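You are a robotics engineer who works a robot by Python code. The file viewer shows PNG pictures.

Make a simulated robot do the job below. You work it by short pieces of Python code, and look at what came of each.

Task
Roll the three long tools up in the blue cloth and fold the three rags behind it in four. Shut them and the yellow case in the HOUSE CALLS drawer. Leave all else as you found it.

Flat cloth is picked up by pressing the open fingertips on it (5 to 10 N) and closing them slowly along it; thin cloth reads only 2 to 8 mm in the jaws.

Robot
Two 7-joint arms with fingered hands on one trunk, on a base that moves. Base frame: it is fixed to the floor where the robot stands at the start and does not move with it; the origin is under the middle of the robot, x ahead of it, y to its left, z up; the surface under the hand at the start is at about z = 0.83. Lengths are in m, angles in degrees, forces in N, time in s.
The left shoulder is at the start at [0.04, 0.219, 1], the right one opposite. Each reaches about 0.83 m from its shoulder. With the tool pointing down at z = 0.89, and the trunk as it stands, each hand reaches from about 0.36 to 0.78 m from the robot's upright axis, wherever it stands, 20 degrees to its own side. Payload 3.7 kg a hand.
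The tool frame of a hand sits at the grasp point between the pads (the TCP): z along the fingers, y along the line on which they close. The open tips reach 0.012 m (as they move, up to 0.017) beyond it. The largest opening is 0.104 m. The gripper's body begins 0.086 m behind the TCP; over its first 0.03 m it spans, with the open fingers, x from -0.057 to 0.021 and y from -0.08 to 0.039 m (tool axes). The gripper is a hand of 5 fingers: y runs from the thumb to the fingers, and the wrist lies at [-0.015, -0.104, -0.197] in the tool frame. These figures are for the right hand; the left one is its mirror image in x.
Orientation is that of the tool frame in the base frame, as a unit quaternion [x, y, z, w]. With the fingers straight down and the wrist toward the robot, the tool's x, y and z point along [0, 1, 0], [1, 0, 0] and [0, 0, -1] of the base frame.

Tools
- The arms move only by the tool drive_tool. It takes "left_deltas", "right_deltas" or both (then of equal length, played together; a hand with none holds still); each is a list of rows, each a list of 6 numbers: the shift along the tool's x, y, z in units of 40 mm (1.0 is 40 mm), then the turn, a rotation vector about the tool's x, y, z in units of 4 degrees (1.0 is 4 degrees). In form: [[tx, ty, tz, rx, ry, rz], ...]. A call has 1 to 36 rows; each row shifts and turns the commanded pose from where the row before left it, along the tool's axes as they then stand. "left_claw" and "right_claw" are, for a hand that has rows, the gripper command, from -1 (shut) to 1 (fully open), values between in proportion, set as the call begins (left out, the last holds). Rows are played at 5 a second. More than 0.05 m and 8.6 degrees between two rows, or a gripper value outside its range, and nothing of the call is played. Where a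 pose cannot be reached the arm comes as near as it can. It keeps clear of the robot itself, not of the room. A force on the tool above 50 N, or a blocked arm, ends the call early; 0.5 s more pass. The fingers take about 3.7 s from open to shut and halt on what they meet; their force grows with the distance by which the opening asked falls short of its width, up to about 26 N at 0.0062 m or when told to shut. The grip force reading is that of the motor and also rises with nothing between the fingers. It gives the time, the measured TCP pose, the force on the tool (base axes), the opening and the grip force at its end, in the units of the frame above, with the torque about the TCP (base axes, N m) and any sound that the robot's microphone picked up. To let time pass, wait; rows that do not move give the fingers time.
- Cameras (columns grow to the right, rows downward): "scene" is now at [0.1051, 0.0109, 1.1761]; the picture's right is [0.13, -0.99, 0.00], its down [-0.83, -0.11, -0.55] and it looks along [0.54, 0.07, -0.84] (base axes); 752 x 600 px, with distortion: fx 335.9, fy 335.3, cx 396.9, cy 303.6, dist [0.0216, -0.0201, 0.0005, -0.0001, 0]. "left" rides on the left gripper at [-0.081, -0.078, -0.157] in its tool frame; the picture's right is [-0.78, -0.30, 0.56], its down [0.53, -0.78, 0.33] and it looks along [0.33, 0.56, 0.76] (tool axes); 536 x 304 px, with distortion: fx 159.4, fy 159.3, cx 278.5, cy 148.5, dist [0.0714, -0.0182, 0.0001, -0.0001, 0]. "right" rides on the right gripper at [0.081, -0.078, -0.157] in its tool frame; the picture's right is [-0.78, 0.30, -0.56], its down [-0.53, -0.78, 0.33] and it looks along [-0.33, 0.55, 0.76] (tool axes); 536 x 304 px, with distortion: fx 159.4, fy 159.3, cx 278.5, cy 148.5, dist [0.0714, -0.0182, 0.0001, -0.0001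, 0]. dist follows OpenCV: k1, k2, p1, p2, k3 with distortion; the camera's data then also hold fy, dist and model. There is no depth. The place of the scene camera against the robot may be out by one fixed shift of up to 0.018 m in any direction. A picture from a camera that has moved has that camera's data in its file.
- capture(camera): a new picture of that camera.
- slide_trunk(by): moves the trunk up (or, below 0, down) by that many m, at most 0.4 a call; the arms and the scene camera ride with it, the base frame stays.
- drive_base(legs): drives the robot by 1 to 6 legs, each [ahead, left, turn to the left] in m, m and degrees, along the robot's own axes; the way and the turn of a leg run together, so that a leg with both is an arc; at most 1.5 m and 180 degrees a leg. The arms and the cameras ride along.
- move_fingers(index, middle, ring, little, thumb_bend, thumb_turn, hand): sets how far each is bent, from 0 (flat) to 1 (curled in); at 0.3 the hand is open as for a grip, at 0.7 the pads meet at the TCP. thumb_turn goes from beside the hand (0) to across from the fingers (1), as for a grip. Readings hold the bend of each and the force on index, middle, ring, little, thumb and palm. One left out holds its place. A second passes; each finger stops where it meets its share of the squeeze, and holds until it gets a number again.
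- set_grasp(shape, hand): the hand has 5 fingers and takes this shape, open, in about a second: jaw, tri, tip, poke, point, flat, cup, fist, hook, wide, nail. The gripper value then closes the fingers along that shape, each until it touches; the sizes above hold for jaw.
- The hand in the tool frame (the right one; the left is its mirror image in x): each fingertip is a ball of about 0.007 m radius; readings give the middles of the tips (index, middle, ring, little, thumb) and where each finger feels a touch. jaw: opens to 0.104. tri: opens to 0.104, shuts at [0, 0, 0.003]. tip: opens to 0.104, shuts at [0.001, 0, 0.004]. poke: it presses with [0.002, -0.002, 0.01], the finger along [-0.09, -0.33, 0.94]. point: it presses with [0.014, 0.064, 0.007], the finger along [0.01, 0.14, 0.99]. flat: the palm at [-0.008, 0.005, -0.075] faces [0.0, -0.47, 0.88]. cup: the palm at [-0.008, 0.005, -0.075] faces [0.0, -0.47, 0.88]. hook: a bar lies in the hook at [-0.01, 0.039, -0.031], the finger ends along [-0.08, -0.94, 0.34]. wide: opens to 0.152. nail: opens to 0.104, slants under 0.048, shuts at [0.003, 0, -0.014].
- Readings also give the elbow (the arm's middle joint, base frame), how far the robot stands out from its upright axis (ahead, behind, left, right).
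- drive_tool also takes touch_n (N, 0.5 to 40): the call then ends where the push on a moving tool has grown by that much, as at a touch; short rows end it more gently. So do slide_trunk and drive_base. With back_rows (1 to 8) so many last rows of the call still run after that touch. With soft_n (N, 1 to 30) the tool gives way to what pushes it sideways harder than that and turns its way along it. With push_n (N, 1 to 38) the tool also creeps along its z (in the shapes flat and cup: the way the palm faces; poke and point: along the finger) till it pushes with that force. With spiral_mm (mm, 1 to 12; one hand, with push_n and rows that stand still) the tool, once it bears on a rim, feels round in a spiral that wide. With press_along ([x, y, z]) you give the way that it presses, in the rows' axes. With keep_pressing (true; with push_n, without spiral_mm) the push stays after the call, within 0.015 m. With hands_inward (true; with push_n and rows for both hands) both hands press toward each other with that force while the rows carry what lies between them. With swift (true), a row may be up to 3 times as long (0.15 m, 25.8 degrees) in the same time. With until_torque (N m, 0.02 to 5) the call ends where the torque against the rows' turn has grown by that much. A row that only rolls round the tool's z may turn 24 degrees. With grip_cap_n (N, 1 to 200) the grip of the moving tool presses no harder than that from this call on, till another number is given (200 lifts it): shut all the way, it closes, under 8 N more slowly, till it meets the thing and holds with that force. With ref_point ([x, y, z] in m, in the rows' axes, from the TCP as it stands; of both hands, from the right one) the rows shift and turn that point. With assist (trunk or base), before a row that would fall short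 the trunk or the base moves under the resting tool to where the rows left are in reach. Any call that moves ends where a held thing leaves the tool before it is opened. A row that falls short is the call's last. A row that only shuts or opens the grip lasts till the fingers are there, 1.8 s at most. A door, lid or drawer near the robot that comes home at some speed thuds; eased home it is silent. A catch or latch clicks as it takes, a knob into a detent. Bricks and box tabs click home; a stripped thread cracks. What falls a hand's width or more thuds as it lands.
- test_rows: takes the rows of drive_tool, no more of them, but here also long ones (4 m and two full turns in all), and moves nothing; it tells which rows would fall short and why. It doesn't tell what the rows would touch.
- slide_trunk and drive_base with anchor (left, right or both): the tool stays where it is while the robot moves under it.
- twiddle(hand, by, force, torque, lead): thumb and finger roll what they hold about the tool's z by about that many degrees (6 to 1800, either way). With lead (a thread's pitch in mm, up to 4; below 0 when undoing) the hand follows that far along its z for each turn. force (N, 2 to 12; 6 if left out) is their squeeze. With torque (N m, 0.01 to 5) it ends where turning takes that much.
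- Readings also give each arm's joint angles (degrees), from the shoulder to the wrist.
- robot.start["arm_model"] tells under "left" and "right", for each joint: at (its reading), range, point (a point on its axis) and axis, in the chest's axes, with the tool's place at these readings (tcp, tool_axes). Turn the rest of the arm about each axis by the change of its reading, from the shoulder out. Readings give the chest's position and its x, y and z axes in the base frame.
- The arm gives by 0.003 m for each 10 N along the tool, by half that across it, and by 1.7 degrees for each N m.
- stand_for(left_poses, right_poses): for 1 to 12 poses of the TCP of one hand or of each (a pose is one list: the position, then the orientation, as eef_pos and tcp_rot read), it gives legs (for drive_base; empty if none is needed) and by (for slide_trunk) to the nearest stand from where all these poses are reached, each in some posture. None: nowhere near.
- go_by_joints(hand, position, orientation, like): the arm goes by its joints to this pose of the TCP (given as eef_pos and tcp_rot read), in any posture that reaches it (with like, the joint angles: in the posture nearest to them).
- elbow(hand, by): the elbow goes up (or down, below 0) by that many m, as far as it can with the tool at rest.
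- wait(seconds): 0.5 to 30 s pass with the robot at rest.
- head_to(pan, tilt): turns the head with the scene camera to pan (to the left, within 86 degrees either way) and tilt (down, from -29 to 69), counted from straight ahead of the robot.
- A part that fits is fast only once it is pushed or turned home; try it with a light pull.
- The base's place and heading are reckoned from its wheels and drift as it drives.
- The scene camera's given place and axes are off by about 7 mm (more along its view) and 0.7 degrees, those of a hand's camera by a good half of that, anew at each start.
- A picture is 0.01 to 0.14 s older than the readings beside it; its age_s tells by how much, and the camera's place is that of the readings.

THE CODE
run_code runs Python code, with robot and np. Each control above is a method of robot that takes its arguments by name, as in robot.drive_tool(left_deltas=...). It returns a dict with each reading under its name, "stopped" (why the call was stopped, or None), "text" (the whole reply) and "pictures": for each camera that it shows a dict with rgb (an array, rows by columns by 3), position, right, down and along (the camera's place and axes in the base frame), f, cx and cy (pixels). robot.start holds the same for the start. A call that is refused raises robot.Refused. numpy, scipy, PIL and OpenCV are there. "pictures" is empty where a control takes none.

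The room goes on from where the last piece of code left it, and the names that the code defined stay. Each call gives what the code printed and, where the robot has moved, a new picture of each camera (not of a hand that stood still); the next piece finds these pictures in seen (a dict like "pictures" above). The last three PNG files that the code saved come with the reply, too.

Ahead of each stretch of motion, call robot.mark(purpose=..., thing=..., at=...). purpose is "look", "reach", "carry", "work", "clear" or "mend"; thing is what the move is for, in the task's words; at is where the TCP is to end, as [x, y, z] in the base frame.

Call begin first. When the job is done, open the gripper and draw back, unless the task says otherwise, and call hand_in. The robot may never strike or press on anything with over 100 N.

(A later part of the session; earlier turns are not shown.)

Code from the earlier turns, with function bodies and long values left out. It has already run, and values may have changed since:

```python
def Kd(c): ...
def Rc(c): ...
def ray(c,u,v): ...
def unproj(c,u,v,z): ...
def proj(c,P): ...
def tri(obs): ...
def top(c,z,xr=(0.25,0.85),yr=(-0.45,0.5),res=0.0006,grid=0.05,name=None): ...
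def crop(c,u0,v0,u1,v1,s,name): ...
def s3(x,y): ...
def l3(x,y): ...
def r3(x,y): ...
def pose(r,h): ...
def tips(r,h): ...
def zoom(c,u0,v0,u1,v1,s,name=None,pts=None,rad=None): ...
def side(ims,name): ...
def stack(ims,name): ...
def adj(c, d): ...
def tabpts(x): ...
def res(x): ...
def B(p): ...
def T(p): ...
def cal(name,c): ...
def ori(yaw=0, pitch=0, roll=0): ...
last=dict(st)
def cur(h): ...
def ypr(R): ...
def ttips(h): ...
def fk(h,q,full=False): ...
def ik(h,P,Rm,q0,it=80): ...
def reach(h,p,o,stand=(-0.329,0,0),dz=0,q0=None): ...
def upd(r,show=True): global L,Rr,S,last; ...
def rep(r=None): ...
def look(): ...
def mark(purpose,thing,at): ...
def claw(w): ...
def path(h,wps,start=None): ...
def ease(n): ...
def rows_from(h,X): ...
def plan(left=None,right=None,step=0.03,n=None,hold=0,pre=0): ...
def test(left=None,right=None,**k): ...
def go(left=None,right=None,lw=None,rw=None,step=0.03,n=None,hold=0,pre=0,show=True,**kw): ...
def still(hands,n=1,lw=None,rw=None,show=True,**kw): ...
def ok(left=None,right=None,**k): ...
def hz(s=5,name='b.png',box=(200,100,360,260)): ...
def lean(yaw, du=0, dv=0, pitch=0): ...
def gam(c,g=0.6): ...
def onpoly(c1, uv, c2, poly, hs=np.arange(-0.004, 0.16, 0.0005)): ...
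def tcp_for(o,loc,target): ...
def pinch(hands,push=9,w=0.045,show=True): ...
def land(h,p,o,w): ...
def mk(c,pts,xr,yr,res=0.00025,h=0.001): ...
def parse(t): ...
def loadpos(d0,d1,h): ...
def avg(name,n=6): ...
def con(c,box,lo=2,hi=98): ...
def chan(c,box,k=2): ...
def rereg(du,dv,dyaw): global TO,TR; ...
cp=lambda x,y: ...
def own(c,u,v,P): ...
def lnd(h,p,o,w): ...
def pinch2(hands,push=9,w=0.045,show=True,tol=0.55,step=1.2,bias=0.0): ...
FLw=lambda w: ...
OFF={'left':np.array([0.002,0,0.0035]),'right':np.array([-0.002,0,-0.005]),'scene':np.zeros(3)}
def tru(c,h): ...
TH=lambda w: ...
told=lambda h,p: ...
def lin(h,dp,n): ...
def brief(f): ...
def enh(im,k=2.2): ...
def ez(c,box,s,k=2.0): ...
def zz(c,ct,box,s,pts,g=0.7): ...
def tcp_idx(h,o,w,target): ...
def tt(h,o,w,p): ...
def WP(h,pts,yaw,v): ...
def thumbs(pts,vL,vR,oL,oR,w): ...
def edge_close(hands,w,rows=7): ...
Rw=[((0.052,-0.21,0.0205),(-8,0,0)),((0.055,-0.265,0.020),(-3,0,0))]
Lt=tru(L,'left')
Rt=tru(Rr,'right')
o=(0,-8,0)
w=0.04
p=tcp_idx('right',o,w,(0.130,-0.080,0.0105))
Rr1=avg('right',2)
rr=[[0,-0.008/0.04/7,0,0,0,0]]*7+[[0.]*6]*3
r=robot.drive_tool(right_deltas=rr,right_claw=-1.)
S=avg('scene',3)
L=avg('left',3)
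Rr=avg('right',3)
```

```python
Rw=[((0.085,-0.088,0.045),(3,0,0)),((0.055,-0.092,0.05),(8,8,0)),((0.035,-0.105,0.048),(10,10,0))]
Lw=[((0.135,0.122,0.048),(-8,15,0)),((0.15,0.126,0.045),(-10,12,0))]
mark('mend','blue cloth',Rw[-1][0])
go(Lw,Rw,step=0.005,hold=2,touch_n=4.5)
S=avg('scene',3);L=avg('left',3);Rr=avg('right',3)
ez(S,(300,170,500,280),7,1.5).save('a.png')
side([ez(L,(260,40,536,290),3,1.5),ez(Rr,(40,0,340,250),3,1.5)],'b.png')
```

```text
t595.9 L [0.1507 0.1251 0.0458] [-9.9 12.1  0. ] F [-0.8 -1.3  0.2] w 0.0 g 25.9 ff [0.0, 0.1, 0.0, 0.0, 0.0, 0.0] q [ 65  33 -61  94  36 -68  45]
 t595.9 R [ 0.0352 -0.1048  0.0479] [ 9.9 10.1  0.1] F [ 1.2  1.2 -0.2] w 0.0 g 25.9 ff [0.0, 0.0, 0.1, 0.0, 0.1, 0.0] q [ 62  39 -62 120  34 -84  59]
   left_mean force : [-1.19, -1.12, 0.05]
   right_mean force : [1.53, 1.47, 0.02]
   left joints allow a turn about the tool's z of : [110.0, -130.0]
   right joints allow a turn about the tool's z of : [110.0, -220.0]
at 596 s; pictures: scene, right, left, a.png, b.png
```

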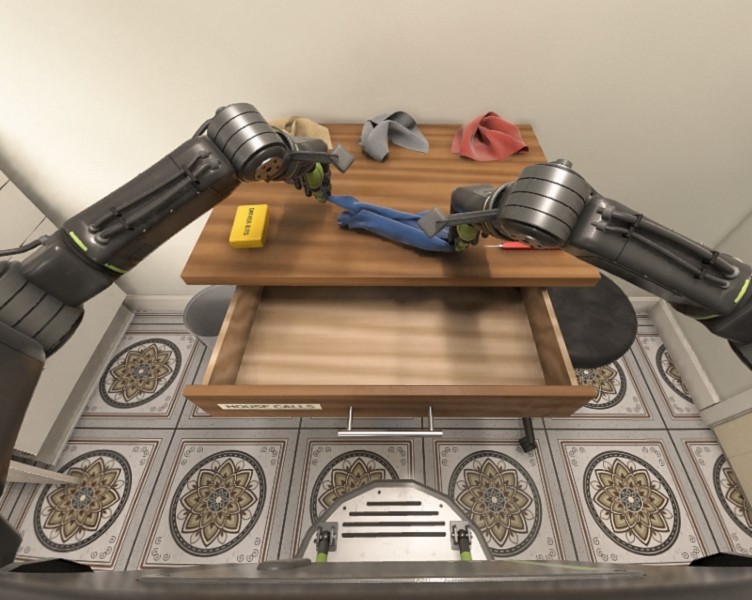

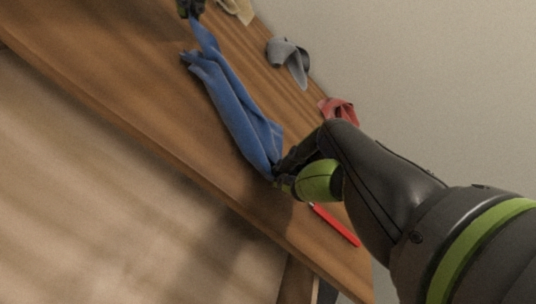

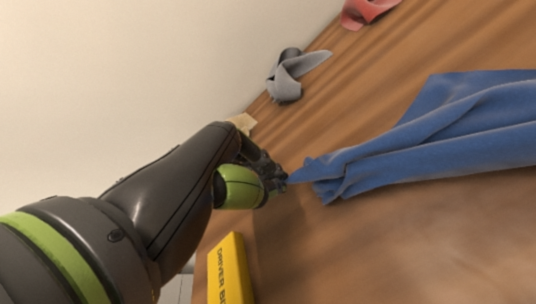

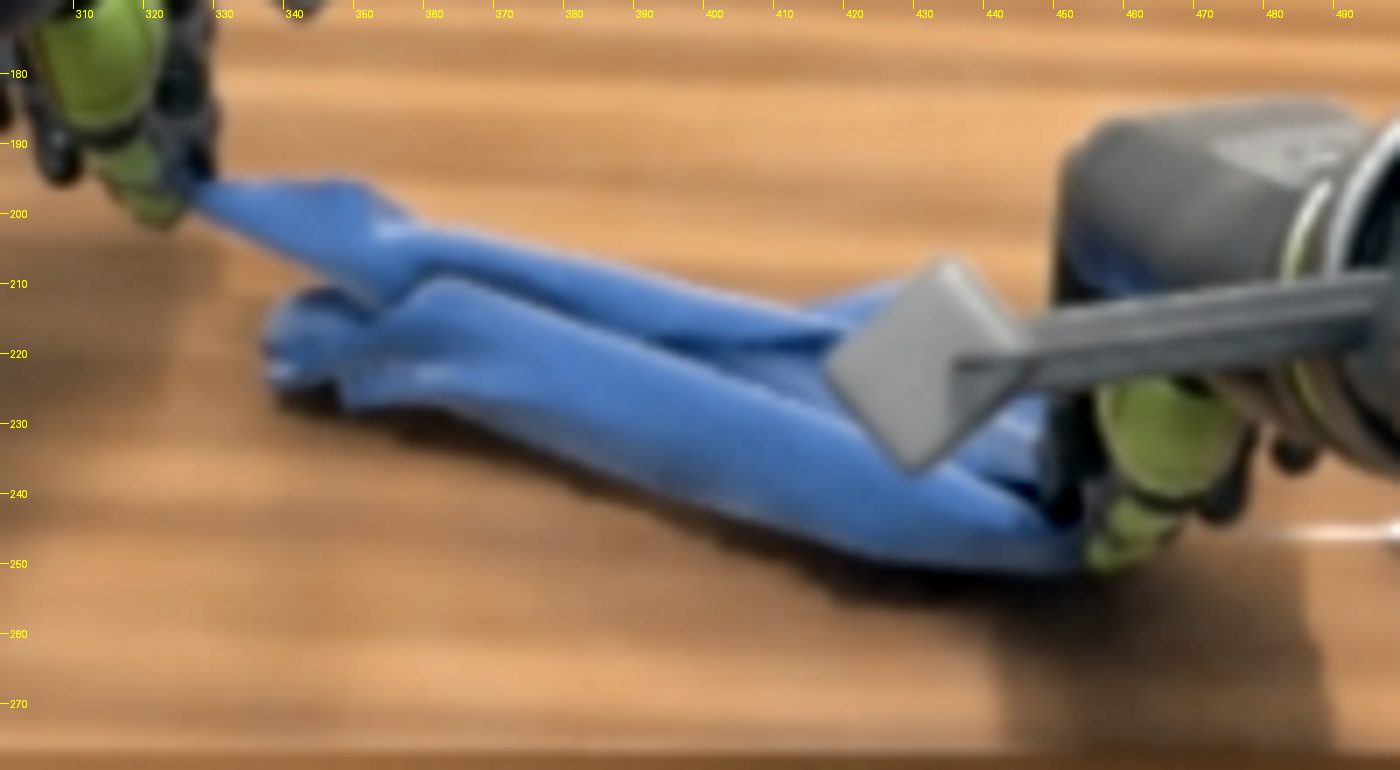

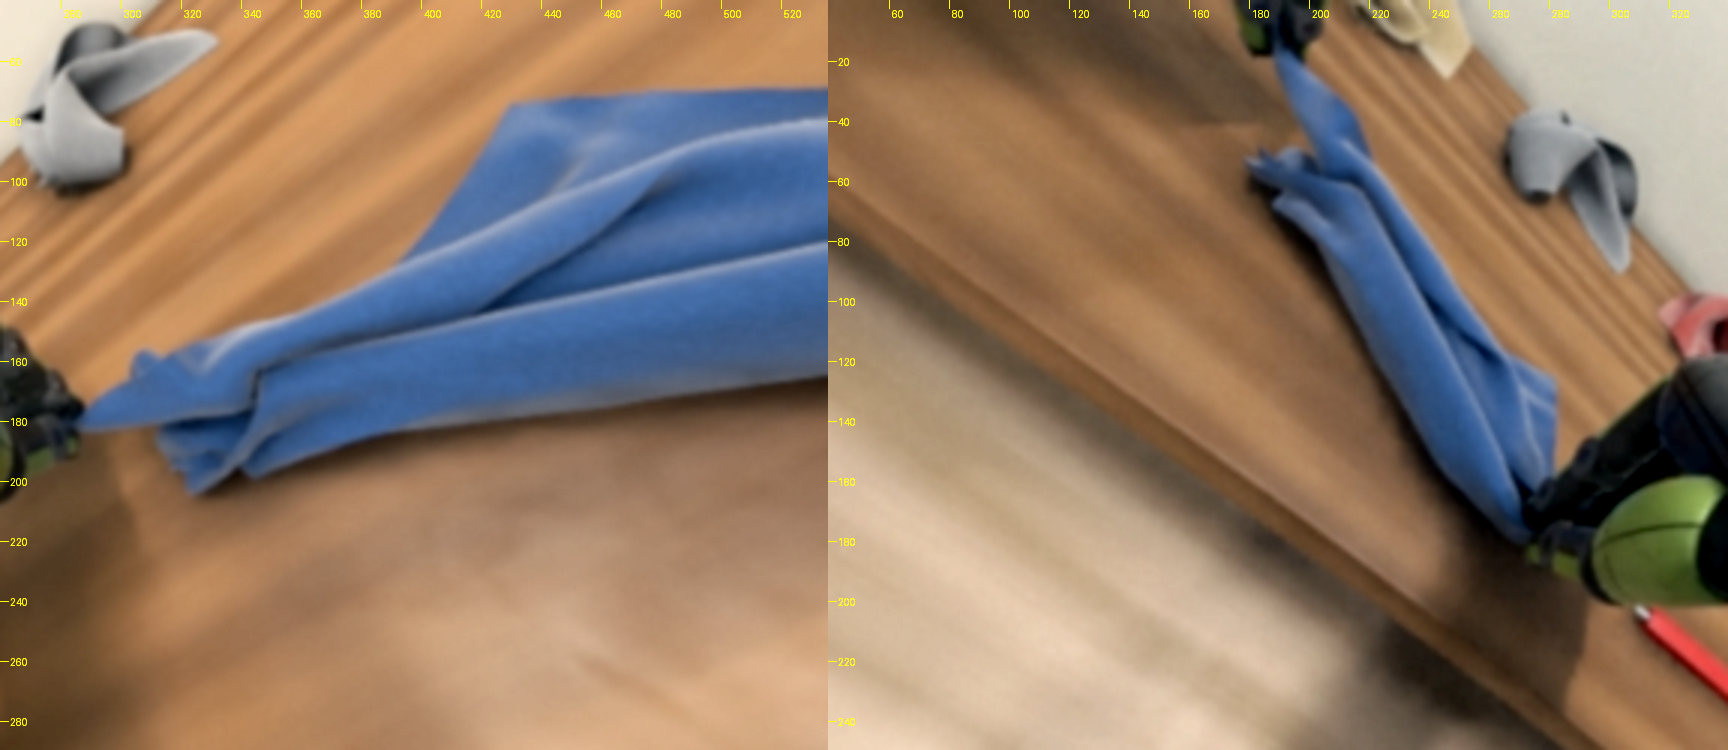

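```python
Rw=[((0.028,-0.122,0.048),(12,10,0))]
Lw=[((0.163,0.148,0.045),(-14,12,0))]
mark('mend','blue cloth',Lw[-1][0])
go(Lw,Rw,step=0.003,hold=2,touch_n=4.5)
S=avg('scene',3);L=avg('left',3);Rr=avg('right',3)
ez(S,(290,170,500,280),7,1.5).save('a.png')
side([ez(L,(260,40,536,290),3,1.5),ez(Rr,(40,0,340,250),3,1.5)],'b.png')
```

```text
STOPPED: stopped in row 11 (right hand): the force on the tool changed by as much as was asked; the commanded pose now lies on the row's line, as far along as the tool got
 t599.0 L [0.1588 0.1399 0.0439] [-13.7  12.   -0.2] F [-1.8 -3.   0.1] w 0.0 g 26.0 ff [0.0, 0.1, 0.0, 0.1, 0.0, 0.0] q [ 66  36 -61  91  42 -63  38]
 t599.0 R [ 0.0291 -0.1161  0.0485] [11.7 10.   0.2] F [ 2.   3.6 -0.1] w 0.0 g 25.7 ff [0.1, 0.1, 0.0, 0.1, 0.1, 0.0] q [ 61  42 -62 122  36 -81  57]
   left joints allow a turn about the tool's z of : [100.0, -130.0]
   right joints allow a turn about the tool's z of : [110.0, -220.0]
   stopped in row 11 (right hand) : the force on the tool changed by as much as was asked; the commanded pose now lies on the row's line, as far along as the tool got
at 599 s; pictures: scene, right, left, a.png, b.png
```

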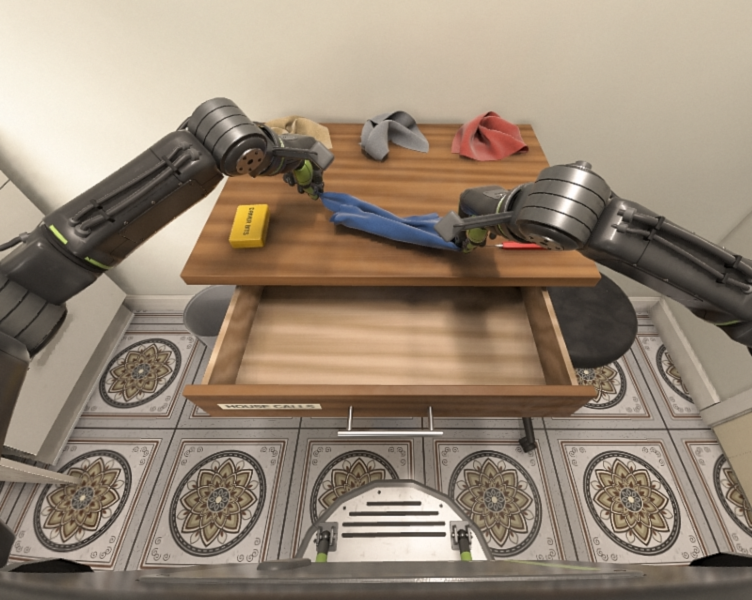

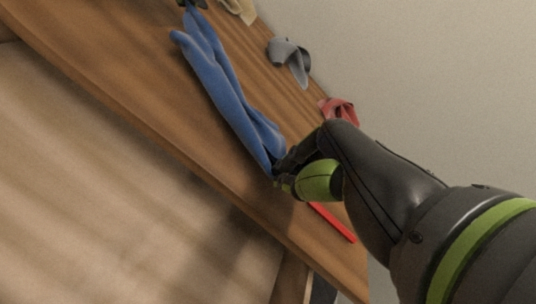

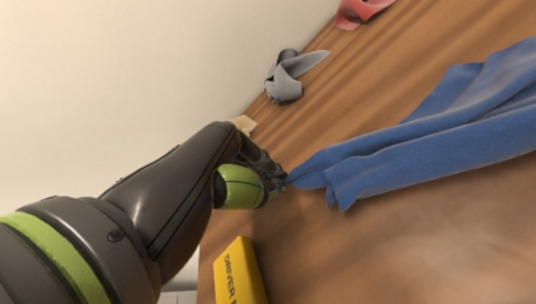

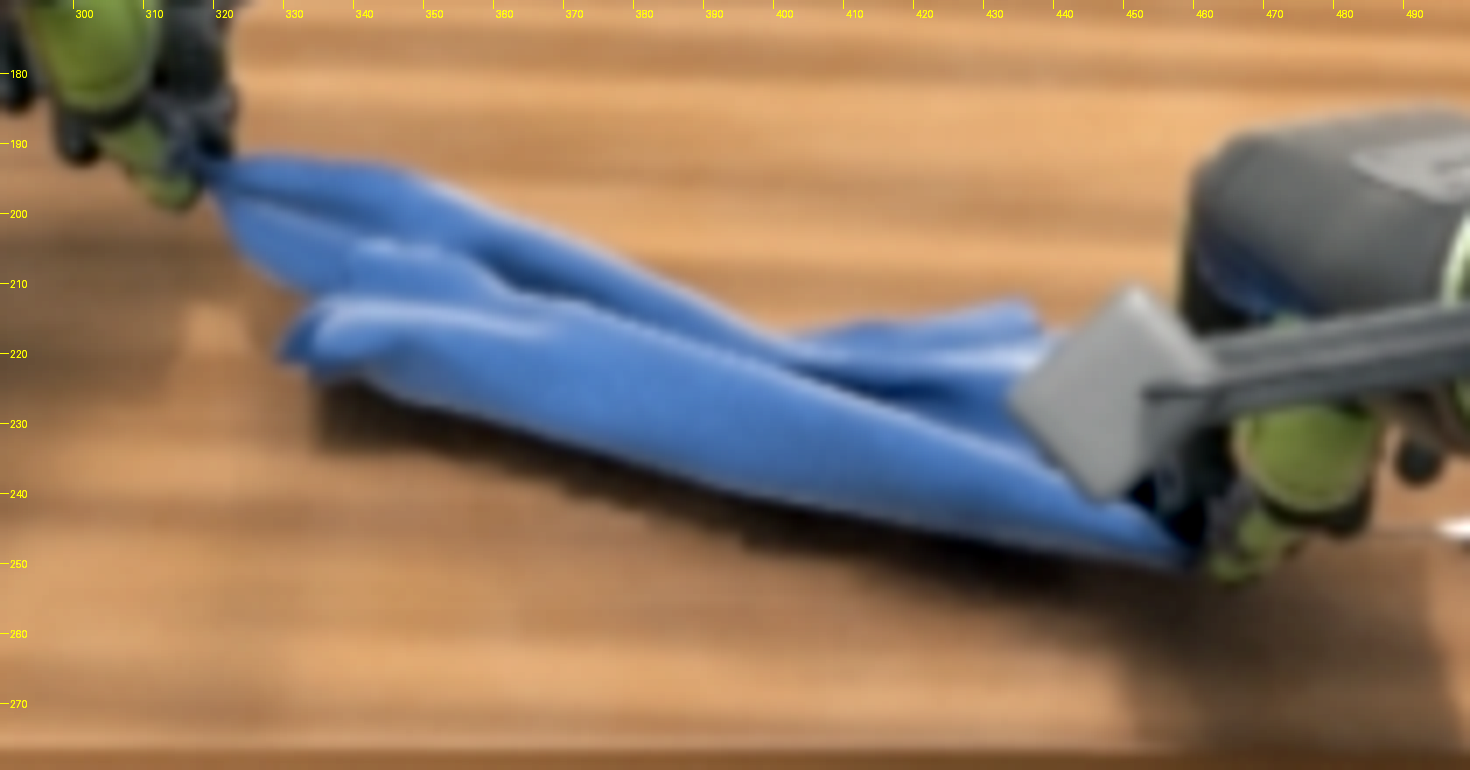

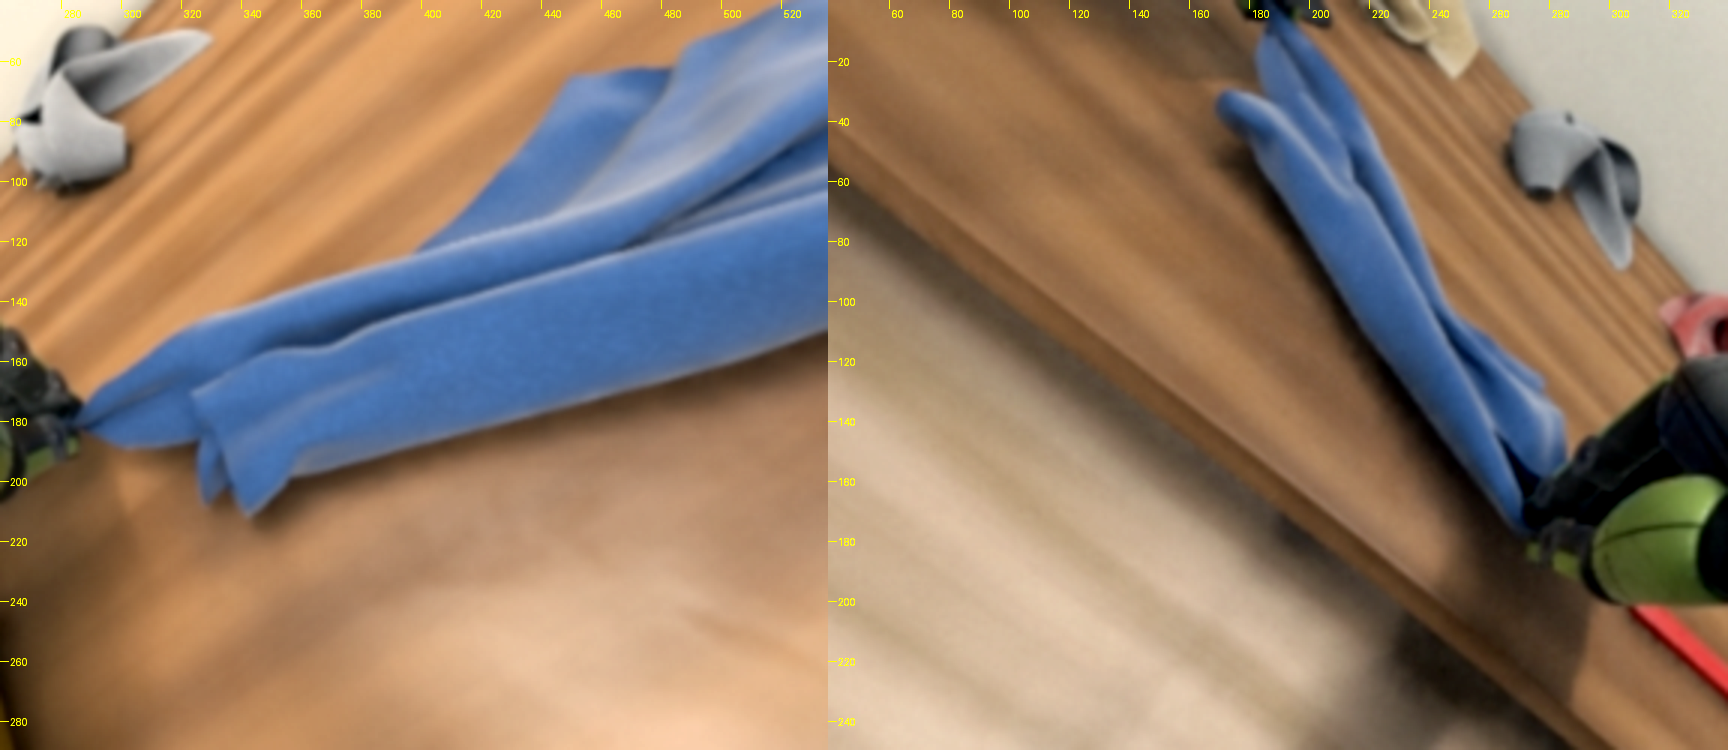

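```python
Lw=[((0.185,0.118,0.035),(-10,12,0)),((0.222,0.100,0.02),(-8,14,0))]
Rw=[((0.032,-0.113,0.04),(10,12,0)),((0.032,-0.108,0.032),(8,14,0))]
if ok(Lw,Rw):
    mark('mend','blue cloth',Lw[-1][0])
    go(Lw,Rw,step=0.008,hold=2)
S=avg('scene',3);L=avg('left',3);Rr=avg('right',3)
ez(S,(290,150,500,280),7,1.5).save('a.png')
side([ez(L,(260,40,536,304),3,1.5),ez(Rr,(40,0,340,250),3,1.5)],'b.png')
```

```text
t604.8 L [0.2225 0.1005 0.0203] [-8.1 13.8  0.2] F [-3.1 -2.1  0.4] w 0.0 g 26.2 ff [0.0, 0.1, 0.1, 0.0, 0.0, 0.0] q [ 67  22 -63  72  33 -58  41]
 t604.8 R [ 0.0334 -0.1086  0.0319] [ 8.4 13.6 -0.1] F [3.2 2.1 0.3] w 0.0 g 26.0 ff [0.0, 0.0, 0.1, 0.0, 0.0, 0.1] q [ 58  40 -64 122  26 -82  62]
   left_mean force : [-3.12, -1.49, 0.24]
   right_mean force : [3.35, 1.83, 0.11]
   left joints allow a turn about the tool's z of : [70.0, -80.0]
   right joints allow a turn about the tool's z of : [40.0, -230.0]
at 605 s; pictures: scene, right, left, a.png, b.png
```

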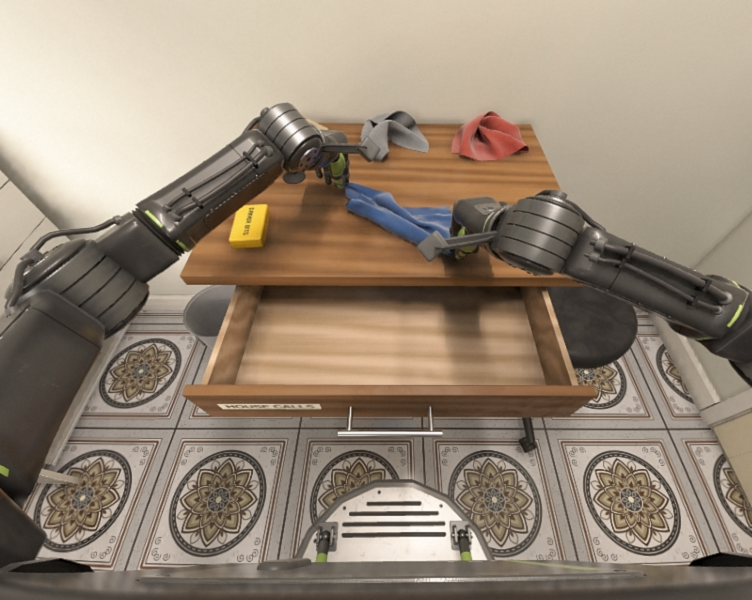

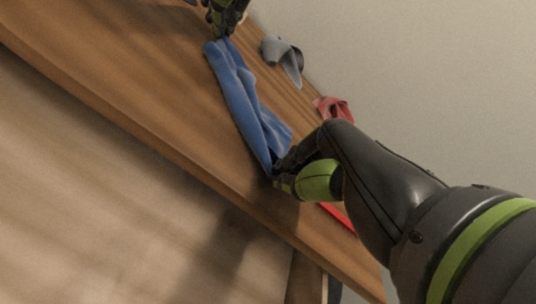

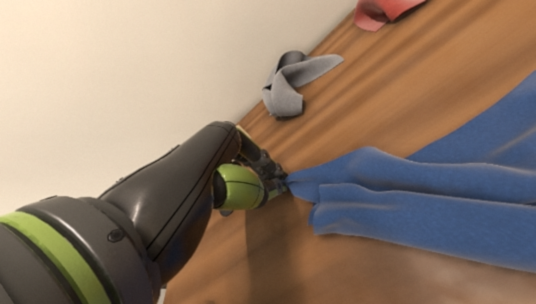

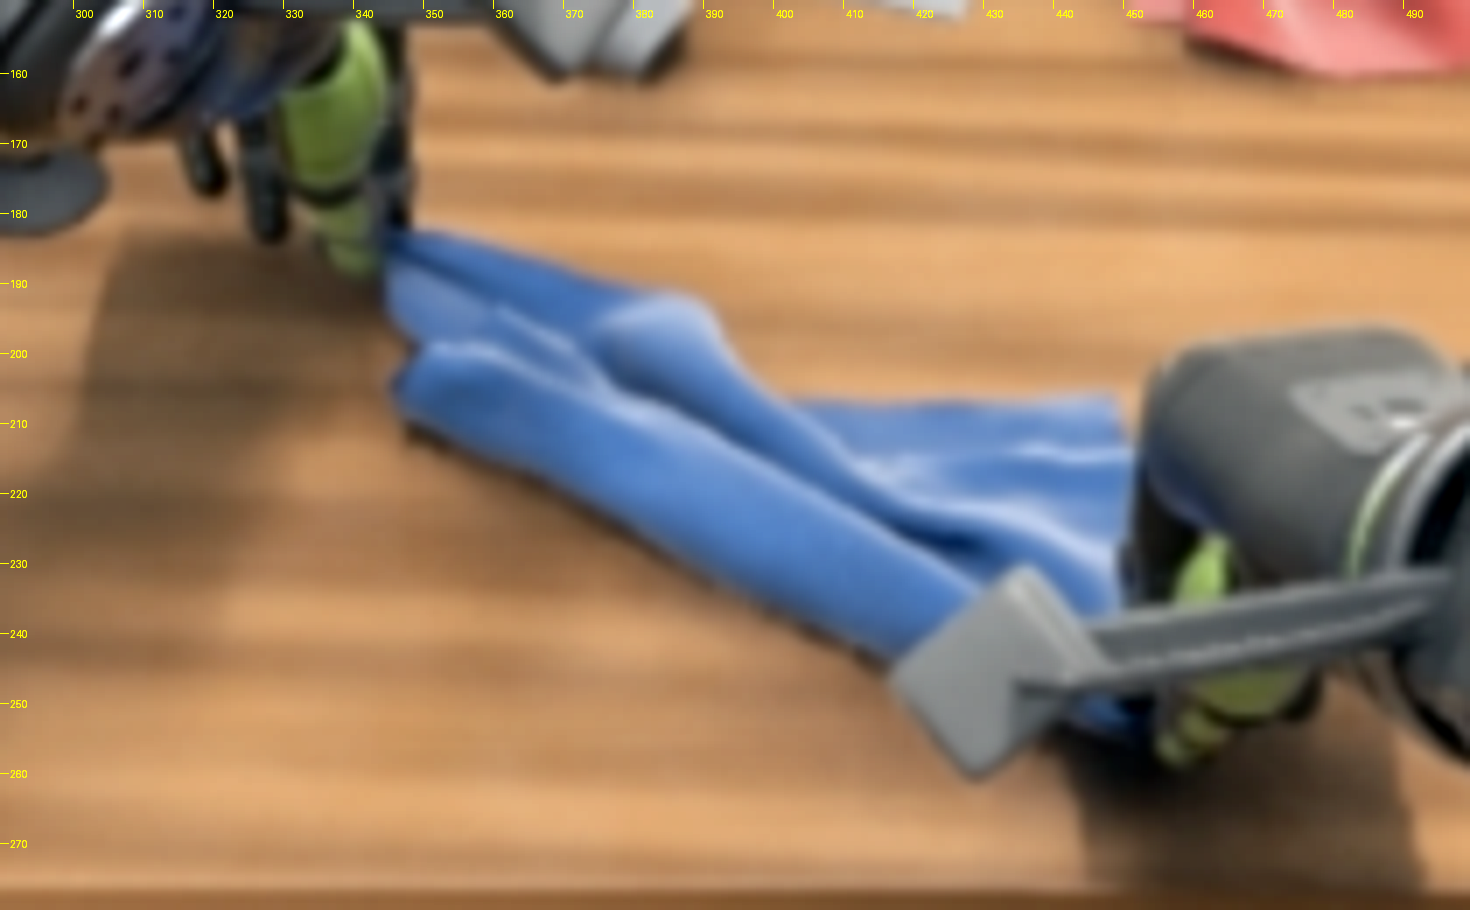

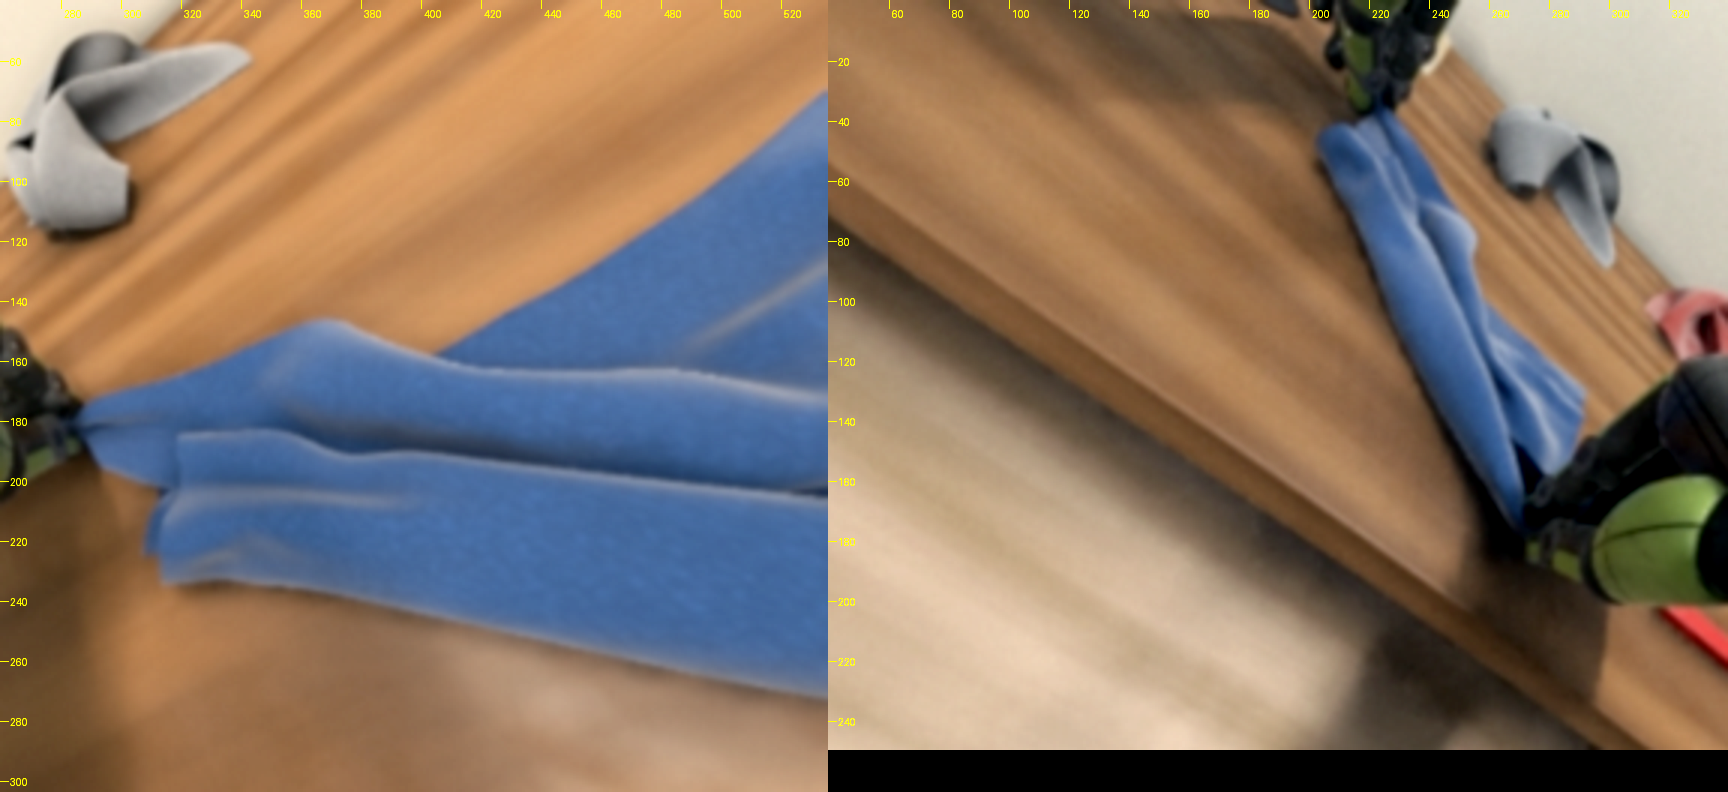

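```python
mark('mend','blue cloth',(0.19,0.07,0.06))
go([((0.218,0.096,0.019),(-8,14,0))],[((0.036,-0.105,0.03),(8,14,0))],n=2,show=False)
still(['left'],n=4,lw=0.024,show=False)
go([((0.218,0.10,0.045),(-12,10,0)),((0.19,0.075,0.06),(-40,-5,0))],None,lw=0.04,step=0.02,hold=1)
S=avg('scene',4);L=avg('left',4);Rr=avg('right',4)
ez(S,(320,165,460,265),10,1.8).save('a.png')
side([ez(L,(220,120,400,290),6,1.8),ez(Rr,(180,10,280,140),7,1.8)],'b.png')
```

```text
t610.3 L [0.1891 0.0737 0.0598] [-40.2  -4.7  -0.2] F [0.1 0.6 0.4] w 0.0392 g 0.1 ff [0.0, 0.0, 0.0, 0.0, 0.0, 0.0] q [ 78  14 -59  52  68 -72  -9]
 t610.3 R [ 0.0347 -0.1065  0.0298] [ 7.7 14.3 -0.3] F [-0.  -0.4  0.4] w 0.0 g 26.2 ff [0.0, 0.0, 0.0, 0.0, 0.0, 0.1] q [ 57  40 -64 122  24 -82  62]
   left joints allow a turn about the tool's z of : [20.0, -90.0]
at 610 s; pictures: scene, left, a.png, b.png
```

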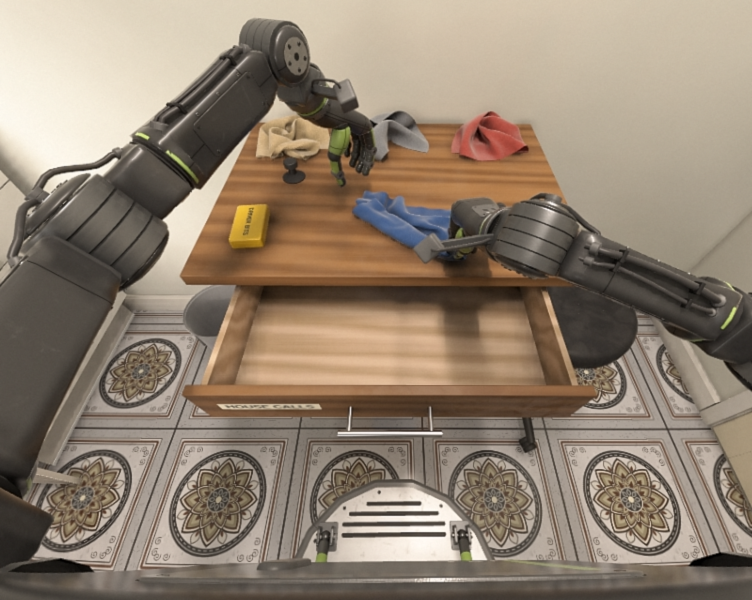

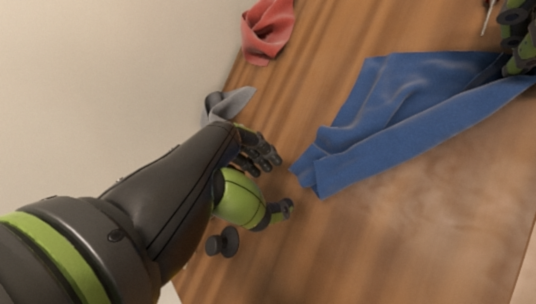

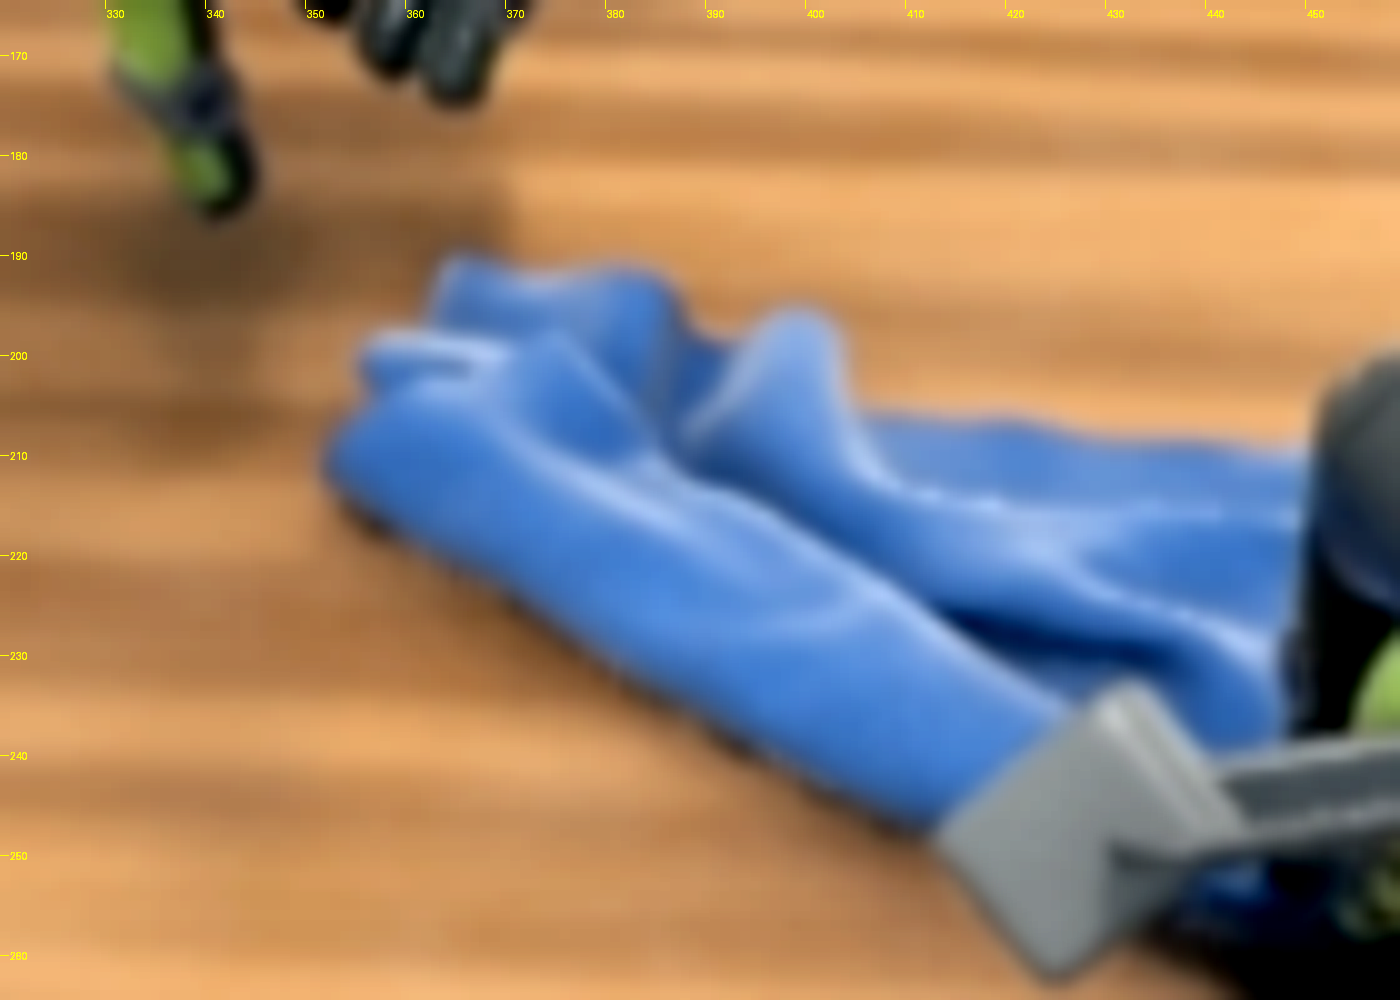

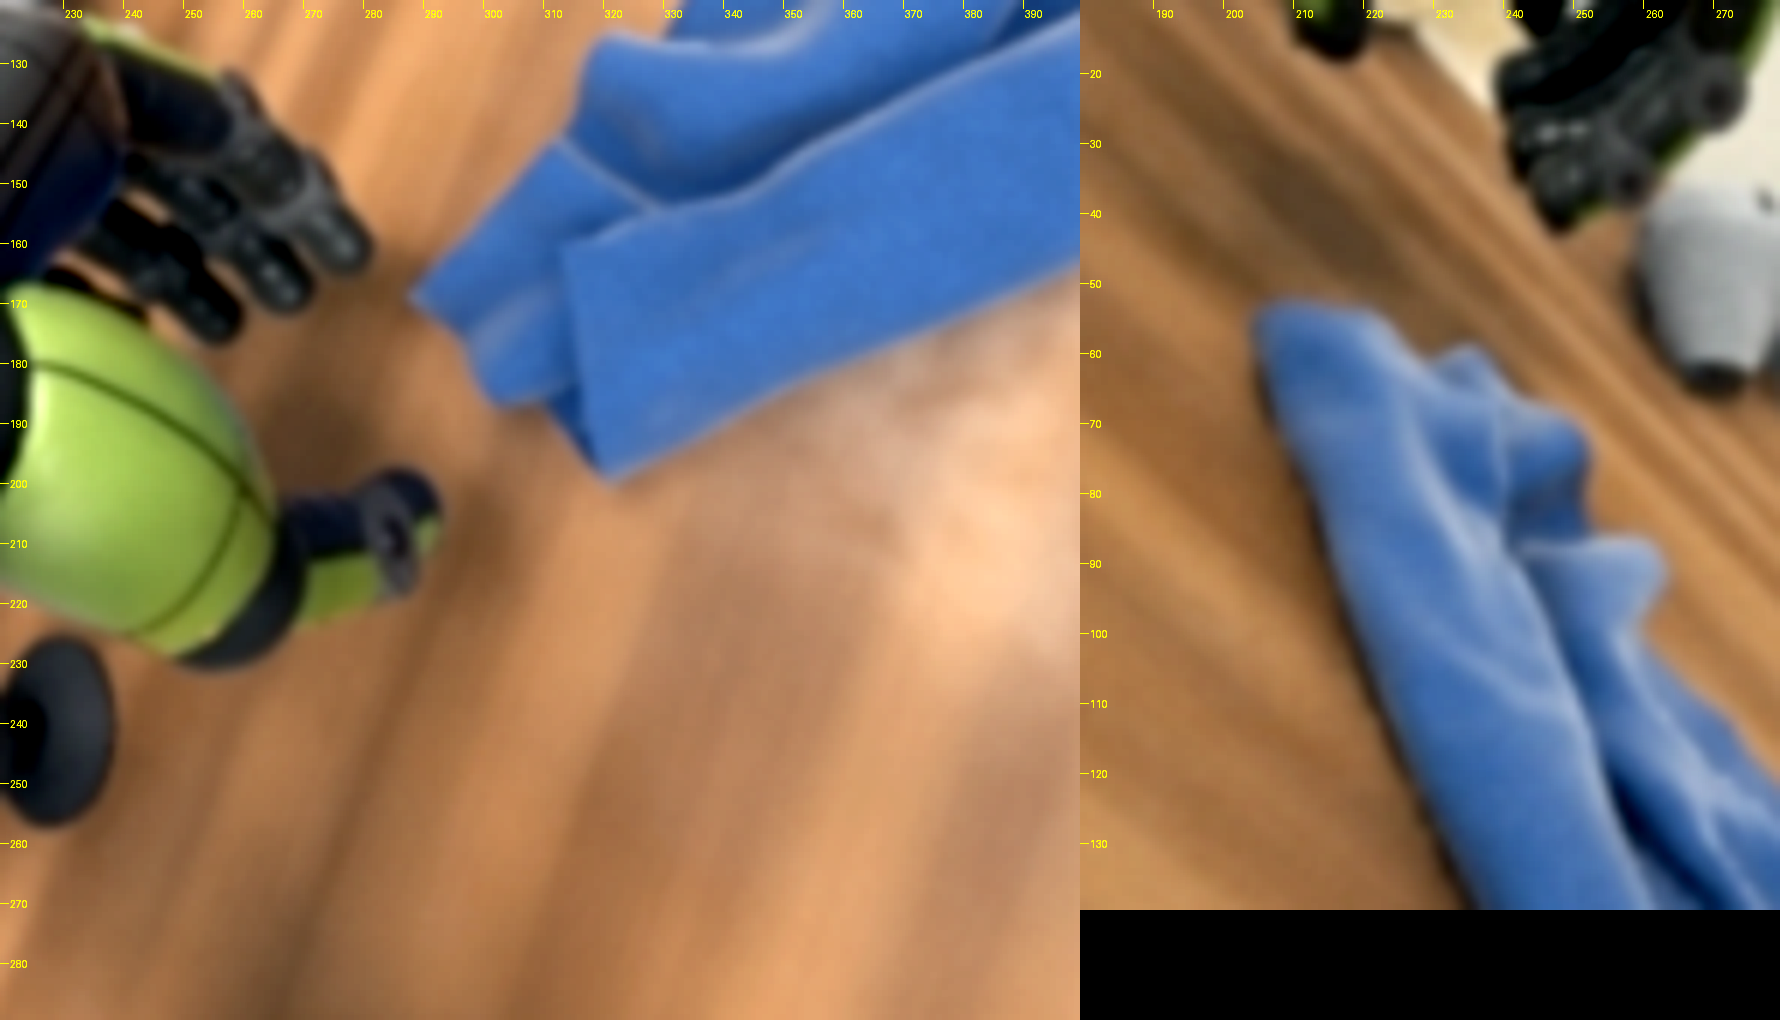

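```python
Lt=tru(L,'left');Rt=tru(Rr,'right')
P={'B_L':[(S,375,198),(Lt,313,160),(Rt,238.5,66)],'foldL':[(S,352,211),(Lt,321,200),(Rt,205,55)],'A_L':[(S,365,190),(Lt,288,168.5),(Rt,235,59)],'hemB2':[(S,387,212),(Lt,343,152),(Rt,241,88)],'pleat':[(S,399,195.5),(Lt,320,126),(Rt,261,87)]}
for k,v in P.items(): print(k,tri(v))
print(last['t'])
```

```text
B_L (array([0.1764, 0.0322, 0.0233]), [0.0009, 0.0008, 0.0012])
foldL (array([0.1528, 0.0754, 0.0106]), [0.0003, 0.0023, 0.0024])
A_L (array([0.2163, 0.0547, 0.01  ]), [0.0011, 0.0028, 0.0018])
hemB2 (array([0.1478, 0.0078, 0.0125]), [0.0012, 0.0017, 0.0028])
pleat (array([ 0.1863, -0.015 ,  0.0204]), [0.0012, 0.0011, 0.0007])
610.3
at 610 s; pictures: none, as the robot has not moved
```

```python
o=(-52,-8,0);w=0.04
p=tcp_idx('left',o,w,(0.175,0.009,0.0125))
print(p,lnd('left',p+OFF['left'],o,w))
Lw=[(p+[0.002,0,0.025],o),(p,o)]
if ok(Lw,None):
    mark('mend','blue cloth',p)
    go(Lw,None,step=0.008,hold=1)
    print(ttips('left')+OFF['left'])
    L1=avg('left',2);R1=avg('right',2)
    rr=[[0,-0.003/0.04/7,-0.003/0.04/7,0,0,0]]*7+[[0.]*6]*3
    r=robot.drive_tool(left_deltas=rr,left_claw=-1.);upd(r)
    S=avg('scene',3);L=avg('left',3);Rr=avg('right',3)
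    side([ez(L1,(220,110,360,240),6,1.5),ez(L,(220,110,360,240),6,1.5)],'b.png')
    side([ez(S,(340,160,440,260),7,1.5),ez(Rr,(190,20,290,140),7,1.5)],'a.png')
```

```text
[0.1618 0.0334 0.0167] [[0.175  0.009  0.0125]
 [0.1889 0.0198 0.0125]
 [0.2026 0.0292 0.0164]
 [0.1467 0.0552 0.0211]]
 t613.6 L [0.1627 0.0347 0.0173] [-51.8  -8.1   0.1] F [-0.2  0.7  1.8] w 0.0394 g 0.0 ff [0.0, 0.0, 0.1, 0.0, 0.0, 0.0] q [ 76  10 -62  51  71 -72 -17]
 t613.6 R [ 0.0355 -0.1062  0.0298] [ 7.7 14.3 -0.3] F [-0.  -0.4  0.4] w 0.0 g 26.1 ff [0.0, 0.0, 0.0, 0.0, 0.0, 0.0] q [ 57  40 -64 122  24 -82  62]
   left joints allow a turn about the tool's z of : [20.0, -100.0]
[[0.1762 0.01   0.0123]
 [0.1896 0.0206 0.0128]
 [0.2034 0.0306 0.0177]
 [0.2175 0.0374 0.0283]
 [0.1478 0.058  0.0217]]
 t617.5 L [0.1612 0.0356 0.0206] [-51.8  -8.1   0.1] F [ 0.3 -0.7  2.7] w 0.0 g 25.8 ff [0.0, 0.1, 0.0, 0.0, 0.0, 0.1] q [ 76  10 -62  52  71 -73 -17]
 t617.5 R [ 0.0355 -0.1064  0.03  ] [ 7.7 14.3 -0.3] F [-0.  -0.4  0.4] w 0.0 g 26.1 ff [0.0, 0.0, 0.0, 0.0, 0.1, 0.0] q [ 57  40 -64 122  24 -82  62]
   left_mean force : [0.3, 0.22, 2.82]
   right_mean force : [-0.08, -0.36, 0.34]
   left joints allow a turn about the tool's z of : [20.0, -100.0]
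at 618 s; pictures: scene, left, b.png, a.png
```

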